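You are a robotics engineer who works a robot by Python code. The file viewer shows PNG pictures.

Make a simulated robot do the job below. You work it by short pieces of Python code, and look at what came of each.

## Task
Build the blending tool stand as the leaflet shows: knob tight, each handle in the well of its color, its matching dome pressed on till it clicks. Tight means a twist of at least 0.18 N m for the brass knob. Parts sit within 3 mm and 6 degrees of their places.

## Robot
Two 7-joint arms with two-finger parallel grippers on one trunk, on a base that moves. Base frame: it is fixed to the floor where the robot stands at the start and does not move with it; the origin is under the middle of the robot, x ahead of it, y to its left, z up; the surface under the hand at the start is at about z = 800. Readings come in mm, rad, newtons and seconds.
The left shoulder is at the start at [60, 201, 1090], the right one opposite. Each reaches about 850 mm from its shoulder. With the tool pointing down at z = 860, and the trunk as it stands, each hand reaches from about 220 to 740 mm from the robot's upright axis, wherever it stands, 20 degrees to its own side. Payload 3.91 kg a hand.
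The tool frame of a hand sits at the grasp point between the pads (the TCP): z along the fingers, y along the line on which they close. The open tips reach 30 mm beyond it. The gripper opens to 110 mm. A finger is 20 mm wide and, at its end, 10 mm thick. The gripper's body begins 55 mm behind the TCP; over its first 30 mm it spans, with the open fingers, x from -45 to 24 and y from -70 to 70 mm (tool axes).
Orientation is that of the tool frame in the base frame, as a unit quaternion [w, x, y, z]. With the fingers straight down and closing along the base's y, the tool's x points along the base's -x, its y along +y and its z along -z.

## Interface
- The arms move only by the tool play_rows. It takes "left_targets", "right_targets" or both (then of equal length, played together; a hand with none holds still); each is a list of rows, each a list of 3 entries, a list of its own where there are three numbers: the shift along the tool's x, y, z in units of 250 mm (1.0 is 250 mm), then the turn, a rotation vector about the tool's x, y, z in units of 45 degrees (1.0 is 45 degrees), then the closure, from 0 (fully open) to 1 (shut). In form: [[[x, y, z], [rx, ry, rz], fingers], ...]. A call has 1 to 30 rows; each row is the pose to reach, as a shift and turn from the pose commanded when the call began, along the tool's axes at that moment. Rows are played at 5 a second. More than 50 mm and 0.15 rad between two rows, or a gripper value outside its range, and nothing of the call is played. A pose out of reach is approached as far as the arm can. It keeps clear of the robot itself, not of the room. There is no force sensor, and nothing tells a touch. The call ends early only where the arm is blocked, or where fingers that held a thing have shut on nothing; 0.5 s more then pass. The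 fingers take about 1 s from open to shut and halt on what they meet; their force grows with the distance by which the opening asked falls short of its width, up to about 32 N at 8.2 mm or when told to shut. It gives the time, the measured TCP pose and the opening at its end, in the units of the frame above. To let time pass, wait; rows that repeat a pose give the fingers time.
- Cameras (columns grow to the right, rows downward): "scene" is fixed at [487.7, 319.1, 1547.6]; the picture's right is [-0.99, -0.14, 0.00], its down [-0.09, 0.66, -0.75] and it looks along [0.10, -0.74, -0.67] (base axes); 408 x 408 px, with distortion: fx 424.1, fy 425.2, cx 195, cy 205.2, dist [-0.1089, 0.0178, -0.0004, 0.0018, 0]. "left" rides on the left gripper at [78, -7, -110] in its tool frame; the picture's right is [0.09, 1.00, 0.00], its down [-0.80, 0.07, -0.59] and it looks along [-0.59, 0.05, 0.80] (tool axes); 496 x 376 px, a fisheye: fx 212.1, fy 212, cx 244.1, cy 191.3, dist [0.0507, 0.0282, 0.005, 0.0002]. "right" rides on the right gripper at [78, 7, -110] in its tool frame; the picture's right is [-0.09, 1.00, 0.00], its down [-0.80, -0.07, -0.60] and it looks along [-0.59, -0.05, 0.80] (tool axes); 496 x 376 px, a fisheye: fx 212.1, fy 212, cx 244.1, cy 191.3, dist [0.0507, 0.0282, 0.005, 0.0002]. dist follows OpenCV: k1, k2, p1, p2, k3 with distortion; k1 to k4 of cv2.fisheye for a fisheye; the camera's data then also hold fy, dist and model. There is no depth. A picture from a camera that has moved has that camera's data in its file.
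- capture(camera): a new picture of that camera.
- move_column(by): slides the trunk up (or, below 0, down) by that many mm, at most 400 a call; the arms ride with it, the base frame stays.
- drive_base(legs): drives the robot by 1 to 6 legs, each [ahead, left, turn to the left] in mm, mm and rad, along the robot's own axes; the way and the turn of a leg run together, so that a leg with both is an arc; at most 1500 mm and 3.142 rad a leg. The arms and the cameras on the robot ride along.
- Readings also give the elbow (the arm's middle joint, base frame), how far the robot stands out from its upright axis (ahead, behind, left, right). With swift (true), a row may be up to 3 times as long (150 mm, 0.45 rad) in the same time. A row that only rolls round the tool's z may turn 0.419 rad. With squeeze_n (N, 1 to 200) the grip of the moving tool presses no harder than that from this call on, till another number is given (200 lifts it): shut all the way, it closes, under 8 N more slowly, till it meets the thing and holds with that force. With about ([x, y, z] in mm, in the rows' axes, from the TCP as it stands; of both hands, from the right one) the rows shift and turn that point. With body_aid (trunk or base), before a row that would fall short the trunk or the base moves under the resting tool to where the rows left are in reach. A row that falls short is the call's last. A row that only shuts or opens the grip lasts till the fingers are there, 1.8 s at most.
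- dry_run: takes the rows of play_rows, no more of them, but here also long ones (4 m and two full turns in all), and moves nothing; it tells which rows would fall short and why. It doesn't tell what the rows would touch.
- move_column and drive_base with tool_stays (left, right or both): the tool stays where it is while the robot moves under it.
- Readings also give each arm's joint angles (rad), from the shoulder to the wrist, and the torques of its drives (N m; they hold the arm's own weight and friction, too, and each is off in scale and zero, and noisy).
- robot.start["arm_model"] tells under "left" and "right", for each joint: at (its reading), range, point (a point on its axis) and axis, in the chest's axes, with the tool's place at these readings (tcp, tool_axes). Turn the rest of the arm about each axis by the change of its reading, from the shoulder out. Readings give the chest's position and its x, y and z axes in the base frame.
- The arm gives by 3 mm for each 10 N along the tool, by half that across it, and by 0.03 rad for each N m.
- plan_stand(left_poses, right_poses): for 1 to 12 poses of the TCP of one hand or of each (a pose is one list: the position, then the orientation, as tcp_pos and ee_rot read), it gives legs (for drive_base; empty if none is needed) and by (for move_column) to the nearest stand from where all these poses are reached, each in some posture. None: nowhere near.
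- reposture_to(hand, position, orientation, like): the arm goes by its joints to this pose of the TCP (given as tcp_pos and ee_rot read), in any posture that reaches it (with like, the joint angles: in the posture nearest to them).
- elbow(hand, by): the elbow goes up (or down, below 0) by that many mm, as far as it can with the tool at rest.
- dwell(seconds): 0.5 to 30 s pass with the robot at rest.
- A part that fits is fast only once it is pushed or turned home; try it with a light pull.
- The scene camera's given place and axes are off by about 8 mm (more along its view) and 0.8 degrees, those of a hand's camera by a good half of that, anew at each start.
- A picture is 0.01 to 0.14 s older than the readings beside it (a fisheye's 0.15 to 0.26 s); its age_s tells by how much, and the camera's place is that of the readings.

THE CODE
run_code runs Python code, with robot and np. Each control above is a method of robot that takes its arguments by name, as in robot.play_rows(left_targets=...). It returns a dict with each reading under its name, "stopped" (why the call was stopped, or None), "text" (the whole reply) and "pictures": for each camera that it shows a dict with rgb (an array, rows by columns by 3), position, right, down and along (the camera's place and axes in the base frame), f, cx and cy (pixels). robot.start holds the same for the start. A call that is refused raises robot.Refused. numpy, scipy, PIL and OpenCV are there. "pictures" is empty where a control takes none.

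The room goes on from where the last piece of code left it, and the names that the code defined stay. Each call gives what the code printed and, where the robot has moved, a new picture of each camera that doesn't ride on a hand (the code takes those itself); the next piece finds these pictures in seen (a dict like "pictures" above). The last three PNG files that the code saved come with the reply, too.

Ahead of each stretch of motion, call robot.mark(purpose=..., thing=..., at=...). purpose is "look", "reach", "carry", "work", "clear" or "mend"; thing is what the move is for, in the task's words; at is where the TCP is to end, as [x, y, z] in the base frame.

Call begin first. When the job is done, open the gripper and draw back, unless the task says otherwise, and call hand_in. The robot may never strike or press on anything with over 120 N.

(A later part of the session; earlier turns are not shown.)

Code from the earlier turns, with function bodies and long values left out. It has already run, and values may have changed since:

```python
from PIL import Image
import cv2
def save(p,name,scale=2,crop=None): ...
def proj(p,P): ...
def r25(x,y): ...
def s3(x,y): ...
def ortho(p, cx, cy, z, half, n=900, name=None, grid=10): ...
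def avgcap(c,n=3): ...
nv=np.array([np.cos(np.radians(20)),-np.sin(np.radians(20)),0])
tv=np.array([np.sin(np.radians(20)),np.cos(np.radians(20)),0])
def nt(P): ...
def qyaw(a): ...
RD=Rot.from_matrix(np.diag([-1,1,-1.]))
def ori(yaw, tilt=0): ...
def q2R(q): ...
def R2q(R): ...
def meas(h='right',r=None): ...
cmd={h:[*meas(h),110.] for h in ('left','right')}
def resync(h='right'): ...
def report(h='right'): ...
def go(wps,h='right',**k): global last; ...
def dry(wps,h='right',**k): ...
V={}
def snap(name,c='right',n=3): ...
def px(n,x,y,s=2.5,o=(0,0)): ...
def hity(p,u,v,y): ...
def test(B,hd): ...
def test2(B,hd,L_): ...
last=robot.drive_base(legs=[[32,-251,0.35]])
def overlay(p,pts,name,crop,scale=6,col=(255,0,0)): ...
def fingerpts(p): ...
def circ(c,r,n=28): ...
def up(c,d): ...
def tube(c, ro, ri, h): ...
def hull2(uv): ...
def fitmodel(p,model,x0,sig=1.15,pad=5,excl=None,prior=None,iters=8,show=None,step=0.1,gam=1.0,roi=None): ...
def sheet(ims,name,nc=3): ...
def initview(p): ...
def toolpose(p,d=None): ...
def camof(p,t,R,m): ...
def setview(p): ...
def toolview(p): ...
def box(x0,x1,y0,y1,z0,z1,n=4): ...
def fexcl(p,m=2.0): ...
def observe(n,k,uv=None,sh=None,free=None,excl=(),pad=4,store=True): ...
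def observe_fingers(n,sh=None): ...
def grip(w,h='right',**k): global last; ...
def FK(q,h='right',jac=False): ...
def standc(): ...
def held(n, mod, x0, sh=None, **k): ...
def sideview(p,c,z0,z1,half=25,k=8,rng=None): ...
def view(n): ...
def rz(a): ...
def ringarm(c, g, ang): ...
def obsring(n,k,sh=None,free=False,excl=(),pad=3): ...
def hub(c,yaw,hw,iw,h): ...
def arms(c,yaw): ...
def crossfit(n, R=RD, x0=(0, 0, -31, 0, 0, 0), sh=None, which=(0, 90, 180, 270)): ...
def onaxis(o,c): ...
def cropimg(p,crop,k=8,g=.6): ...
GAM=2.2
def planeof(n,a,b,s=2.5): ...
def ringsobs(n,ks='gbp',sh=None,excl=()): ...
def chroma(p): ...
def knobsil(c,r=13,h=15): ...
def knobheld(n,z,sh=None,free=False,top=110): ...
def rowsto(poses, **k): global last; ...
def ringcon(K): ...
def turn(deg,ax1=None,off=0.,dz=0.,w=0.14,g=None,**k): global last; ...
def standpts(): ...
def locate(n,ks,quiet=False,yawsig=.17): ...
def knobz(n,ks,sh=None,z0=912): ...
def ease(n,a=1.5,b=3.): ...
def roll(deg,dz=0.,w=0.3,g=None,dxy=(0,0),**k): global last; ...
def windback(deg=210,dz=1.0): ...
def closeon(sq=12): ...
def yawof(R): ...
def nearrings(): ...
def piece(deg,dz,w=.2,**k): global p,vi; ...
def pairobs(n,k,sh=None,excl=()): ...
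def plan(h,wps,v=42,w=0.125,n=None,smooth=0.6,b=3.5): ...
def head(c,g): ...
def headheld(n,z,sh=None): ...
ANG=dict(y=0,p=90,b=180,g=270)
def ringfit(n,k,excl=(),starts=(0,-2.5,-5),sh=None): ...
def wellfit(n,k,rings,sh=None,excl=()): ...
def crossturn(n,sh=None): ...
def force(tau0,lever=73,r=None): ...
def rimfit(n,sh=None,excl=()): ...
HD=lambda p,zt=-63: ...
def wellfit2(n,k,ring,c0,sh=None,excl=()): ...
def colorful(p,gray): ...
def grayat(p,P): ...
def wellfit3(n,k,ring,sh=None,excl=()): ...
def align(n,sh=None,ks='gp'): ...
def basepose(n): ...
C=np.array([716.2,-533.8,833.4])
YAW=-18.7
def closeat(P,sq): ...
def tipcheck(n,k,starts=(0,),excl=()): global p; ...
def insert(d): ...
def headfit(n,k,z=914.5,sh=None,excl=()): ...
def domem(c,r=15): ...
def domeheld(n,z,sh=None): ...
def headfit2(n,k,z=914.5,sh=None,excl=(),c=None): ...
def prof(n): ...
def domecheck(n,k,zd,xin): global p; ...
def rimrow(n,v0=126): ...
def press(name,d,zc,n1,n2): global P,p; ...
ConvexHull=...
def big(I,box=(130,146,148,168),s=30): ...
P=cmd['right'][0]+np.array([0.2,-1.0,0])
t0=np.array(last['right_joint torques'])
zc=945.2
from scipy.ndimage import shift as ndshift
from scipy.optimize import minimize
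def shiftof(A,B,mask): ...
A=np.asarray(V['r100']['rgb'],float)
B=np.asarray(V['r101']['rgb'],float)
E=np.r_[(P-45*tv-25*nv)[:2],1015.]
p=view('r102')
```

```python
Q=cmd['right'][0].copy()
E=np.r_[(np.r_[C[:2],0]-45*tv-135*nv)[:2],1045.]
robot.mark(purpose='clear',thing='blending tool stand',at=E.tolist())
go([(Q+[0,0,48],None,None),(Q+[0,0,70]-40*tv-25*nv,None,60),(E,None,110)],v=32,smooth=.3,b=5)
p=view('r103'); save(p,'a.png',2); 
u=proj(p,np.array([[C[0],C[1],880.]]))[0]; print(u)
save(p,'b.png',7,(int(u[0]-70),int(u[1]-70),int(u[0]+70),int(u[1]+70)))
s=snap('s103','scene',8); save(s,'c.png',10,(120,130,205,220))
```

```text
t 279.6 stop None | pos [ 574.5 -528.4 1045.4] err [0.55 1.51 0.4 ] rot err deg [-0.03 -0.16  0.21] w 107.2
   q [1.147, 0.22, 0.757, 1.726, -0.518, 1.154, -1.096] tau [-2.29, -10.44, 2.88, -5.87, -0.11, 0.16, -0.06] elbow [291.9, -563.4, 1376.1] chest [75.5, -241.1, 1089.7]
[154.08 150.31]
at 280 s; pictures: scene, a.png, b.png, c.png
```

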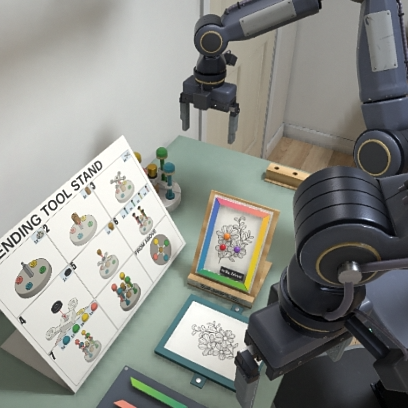

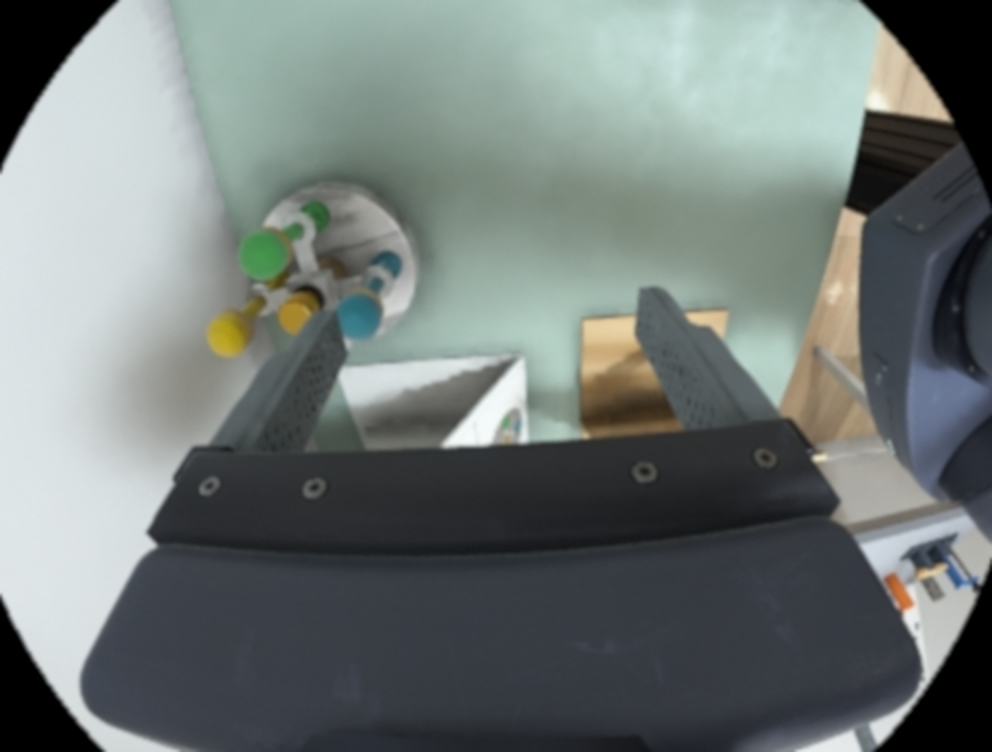

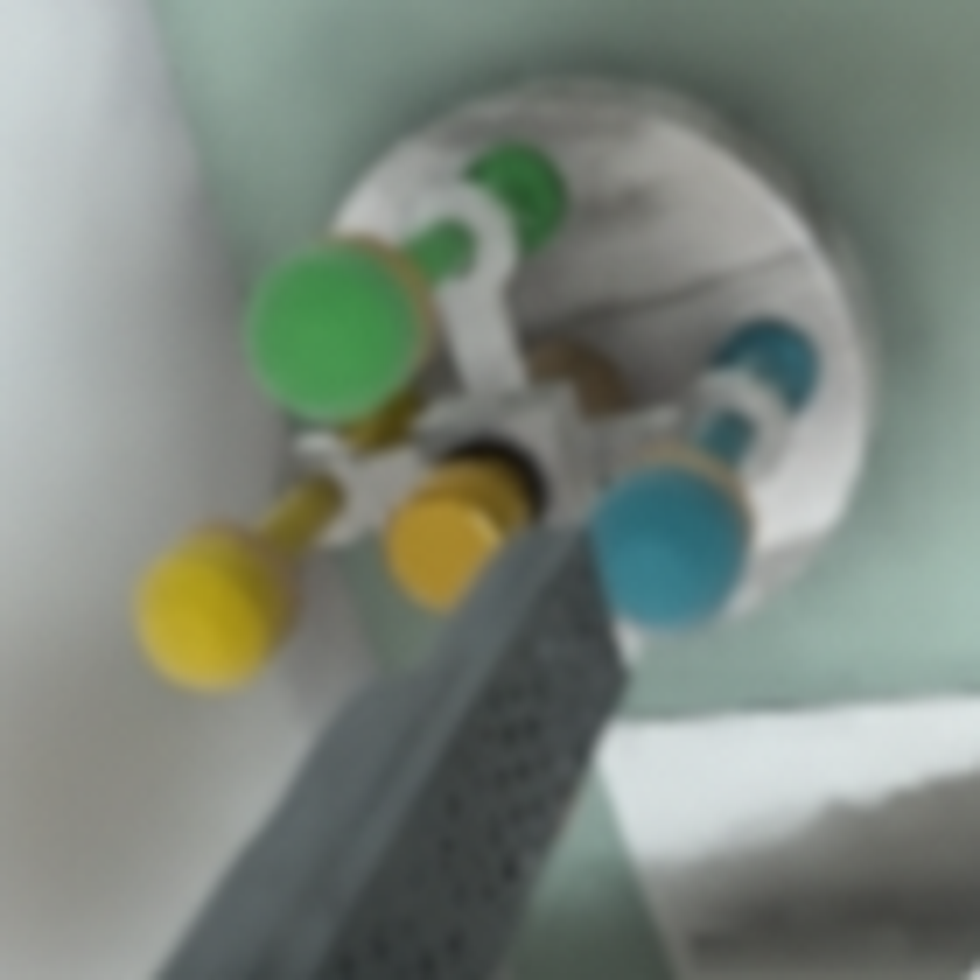

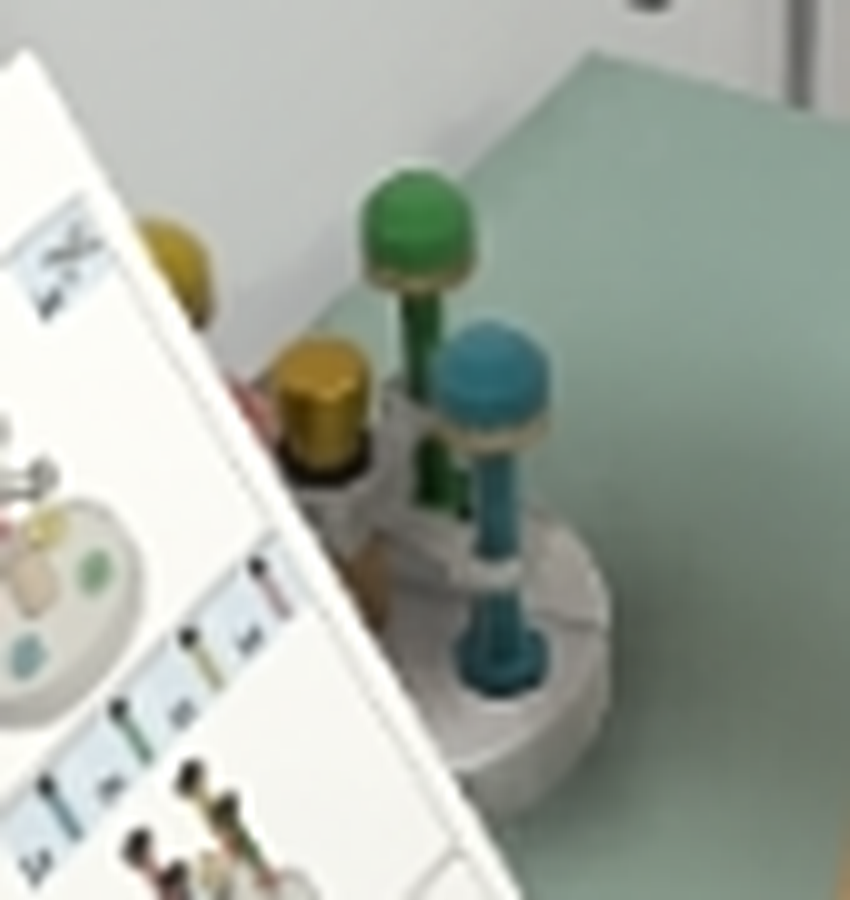

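```python
ims=[]
for n,ks in (('r96','gyb'),('r102','ybp'),('r99','yb'),('r103','gyb')):
    p=V[n]
    for k in ks:
        c=np.r_[C[:2],0]+rz(YAW+ANG[k]).apply([50,0,0]); z=913.3; sh=[]
        mod=lambda x:[[np.r_[circ([x[0],x[1],914],15.2),circ([x[0],x[1],908.5],15.2)]]]+domem([x[0],x[1],z],15)
        try:
            x,e=fitmodel(p,mod,c[:2],sig=1,gam=GAM,pad=2,show=sh,excl=fexcl(p,1)); print(n,k,'off',x-c[:2],round(e,1)); ims+=sh
        except Exception as ex: print(n,k,ex)
sheet(ims,'a.png')
s0=np.asarray(robot.start['pictures']['scene']['rgb']); s1=np.asarray(V['s103']['rgb']).astype(np.uint8)
Image.fromarray(np.hstack([s0,s1])).resize((1632,816),Image.LANCZOS).save('b.png')
S=V['s103']; pts=np.vstack([domem(list((np.r_[C[:2],0]+rz(YAW+ANG[k]).apply([50,0,0]))[:2])+[913.3],15)[0][0] for k in 'pb'])
overlay(S,proj(S,pts),'c.png',(120,130,205,220),10)
```

```text
r96 g off [-0.22 -1.97] 4.3
r96 y off [ 1.79 -0.95] 5.0
r96 b off [-0.08 -0.44] 5.8
r102 y off [0.56 0.34] 4.3
r102 b off [ 0.35 -0.11] 12.6
r102 p off [-0.07  0.49] 14.1
r99 y off [0.25 0.38] 4.6
r99 b off [ 0.85 -0.69] 11.3
r103 g off [-1.44 -1.04] 8.4
r103 y off [-0.25 -0.61] 2.6
r103 b off [-3.41 -3.38] 6.2
at 280 s; pictures: a.png, b.png, c.png
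```

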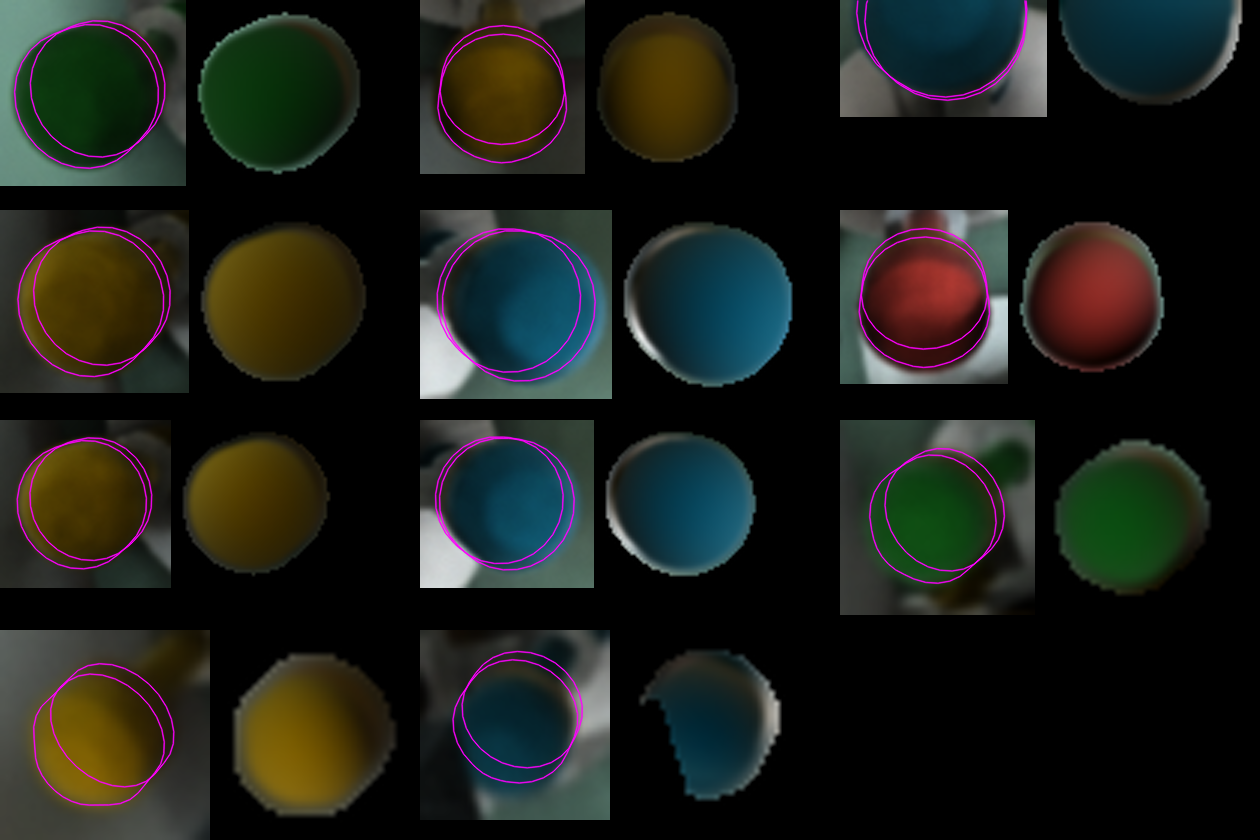

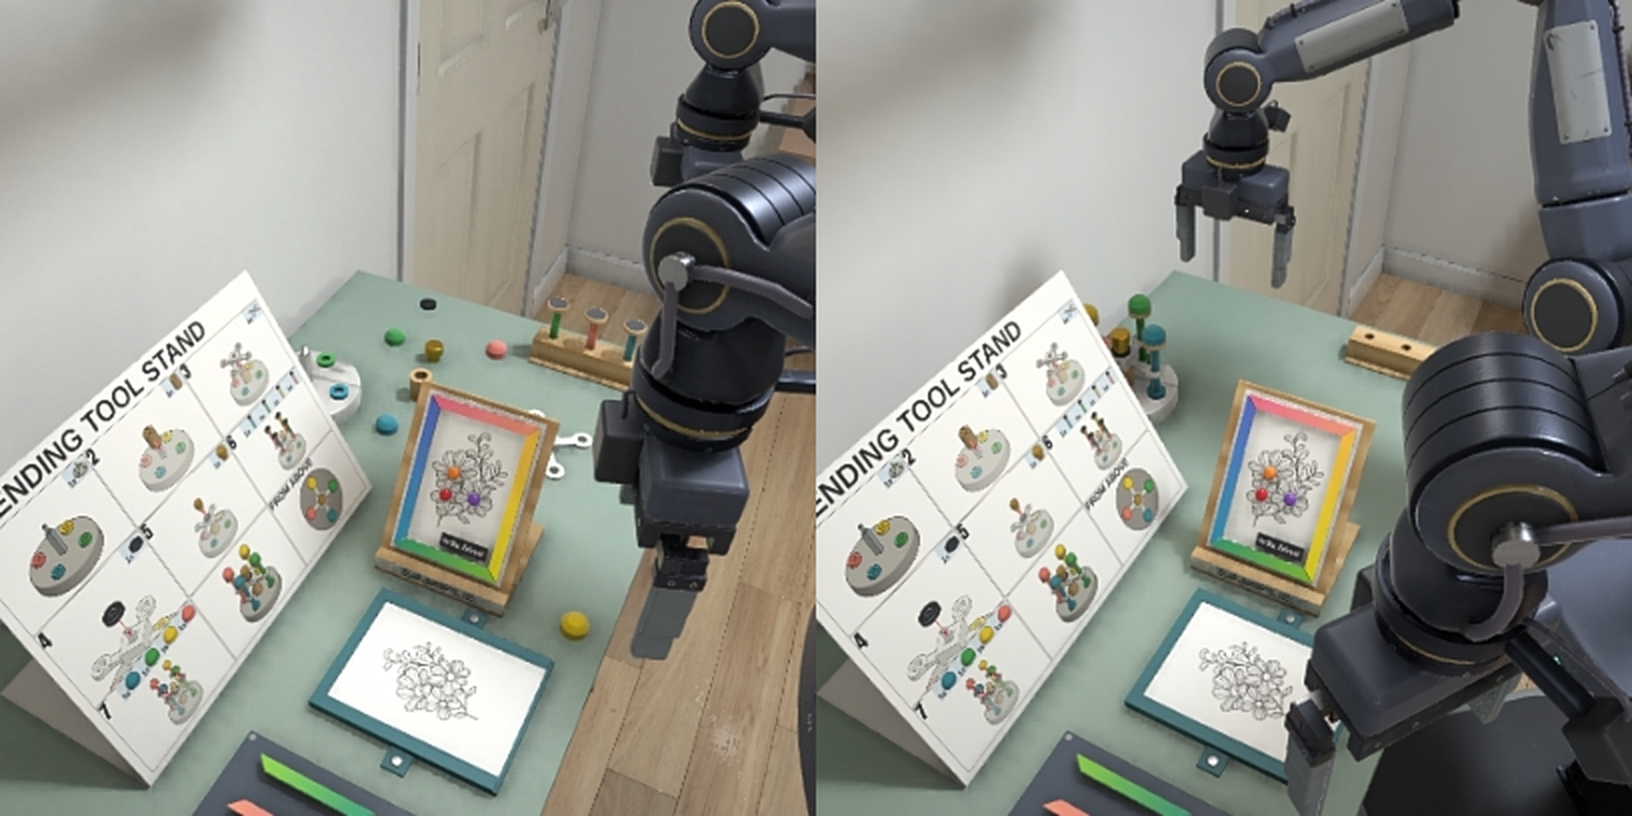

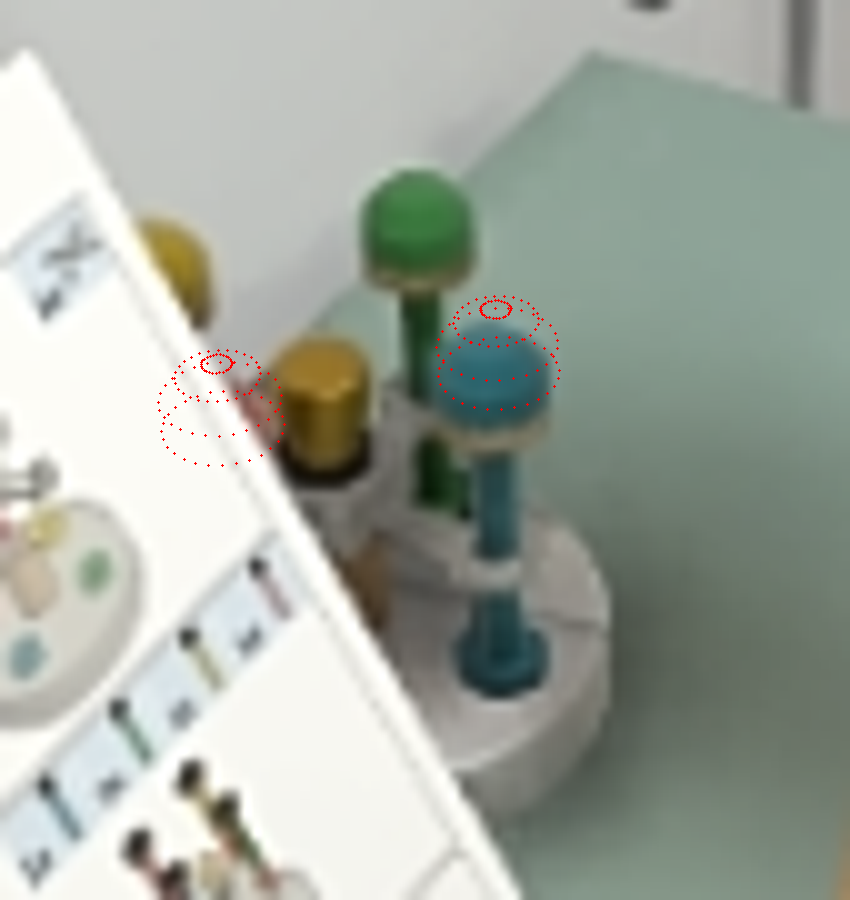

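```python
ims=[]
def nominal(k,off=(0,0),z=913.3):
    c=(np.r_[C[:2],0]+rz(YAW+ANG[k]).apply([50,0,0]))[:2]+off
    return np.vstack([circ([c[0],c[1],908.5],15.2,48),domem([c[0],c[1],z],15)[0][0]])
for n,k in (('r89','g'),('r93','g'),('r96','g'),('r103','g'),('r99','b'),('r102','b'),('r103','b'),('r102','y'),('r103','y'),('r96','y'),('r102','p'),('r99','g')):
    p=V[n]; pts=proj(p,nominal(k)); h=pts[ConvexHull(pts).vertices]; c=(h.min(0)+h.max(0))/2
    box=(int(c[0]-35),int(c[1]-35),int(c[0]-35)+70,int(c[1]-35)+70)
    I=big(np.asarray(p['rgb'],float),box,5).copy()
    cv2.polylines(I,[np.round(((h-box[:2]+.5)*5-.5)*16).astype(np.int32)],True,(255,0,255),1,cv2.LINE_AA,4)
    rp=proj(p,circ(np.r_[C[:2],867.6]+rz(YAW+ANG[k]).apply([50,0,0]),12.6,40))
    for q in rp: cv2.circle(I,tuple(np.round((q-box[:2]+.5)*5-.5).astype(int).tolist()),1,(255,0,0),-1)
    cv2.putText(I,n+k,(5,20),0,.6,(0,0,255),1); ims.append(I)
Image.fromarray(np.vstack([np.hstack(ims[i:i+4]) for i in (0,4,8)])).save('a.png')
```

```text
at 280 s; pictures: a.png
```

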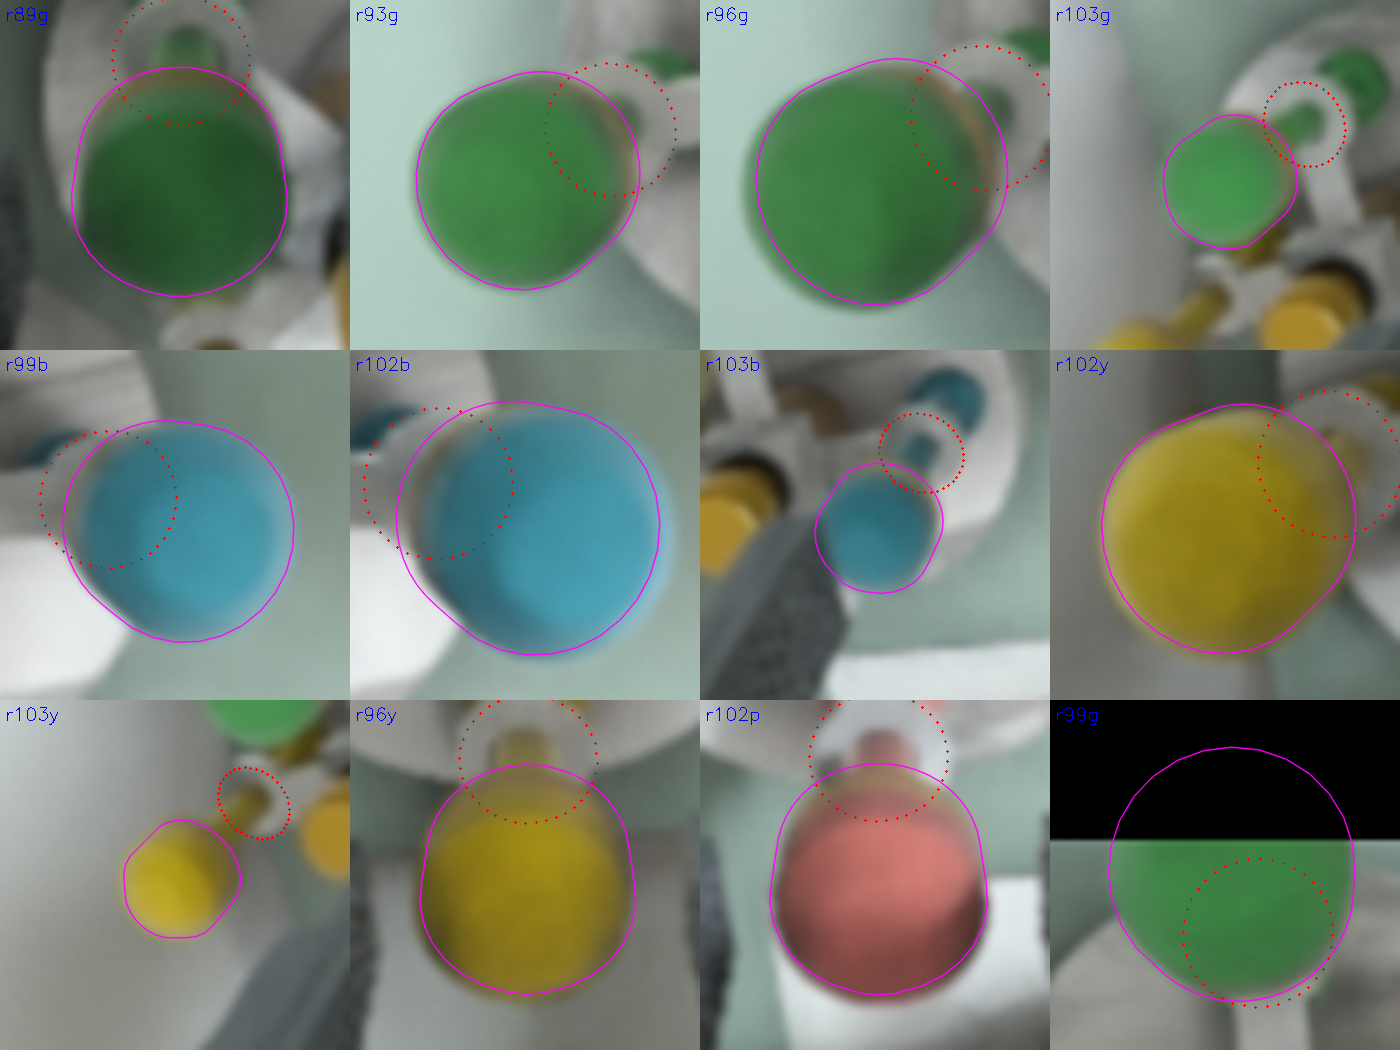

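Request:
hand_in()

```text
Handed in.
```

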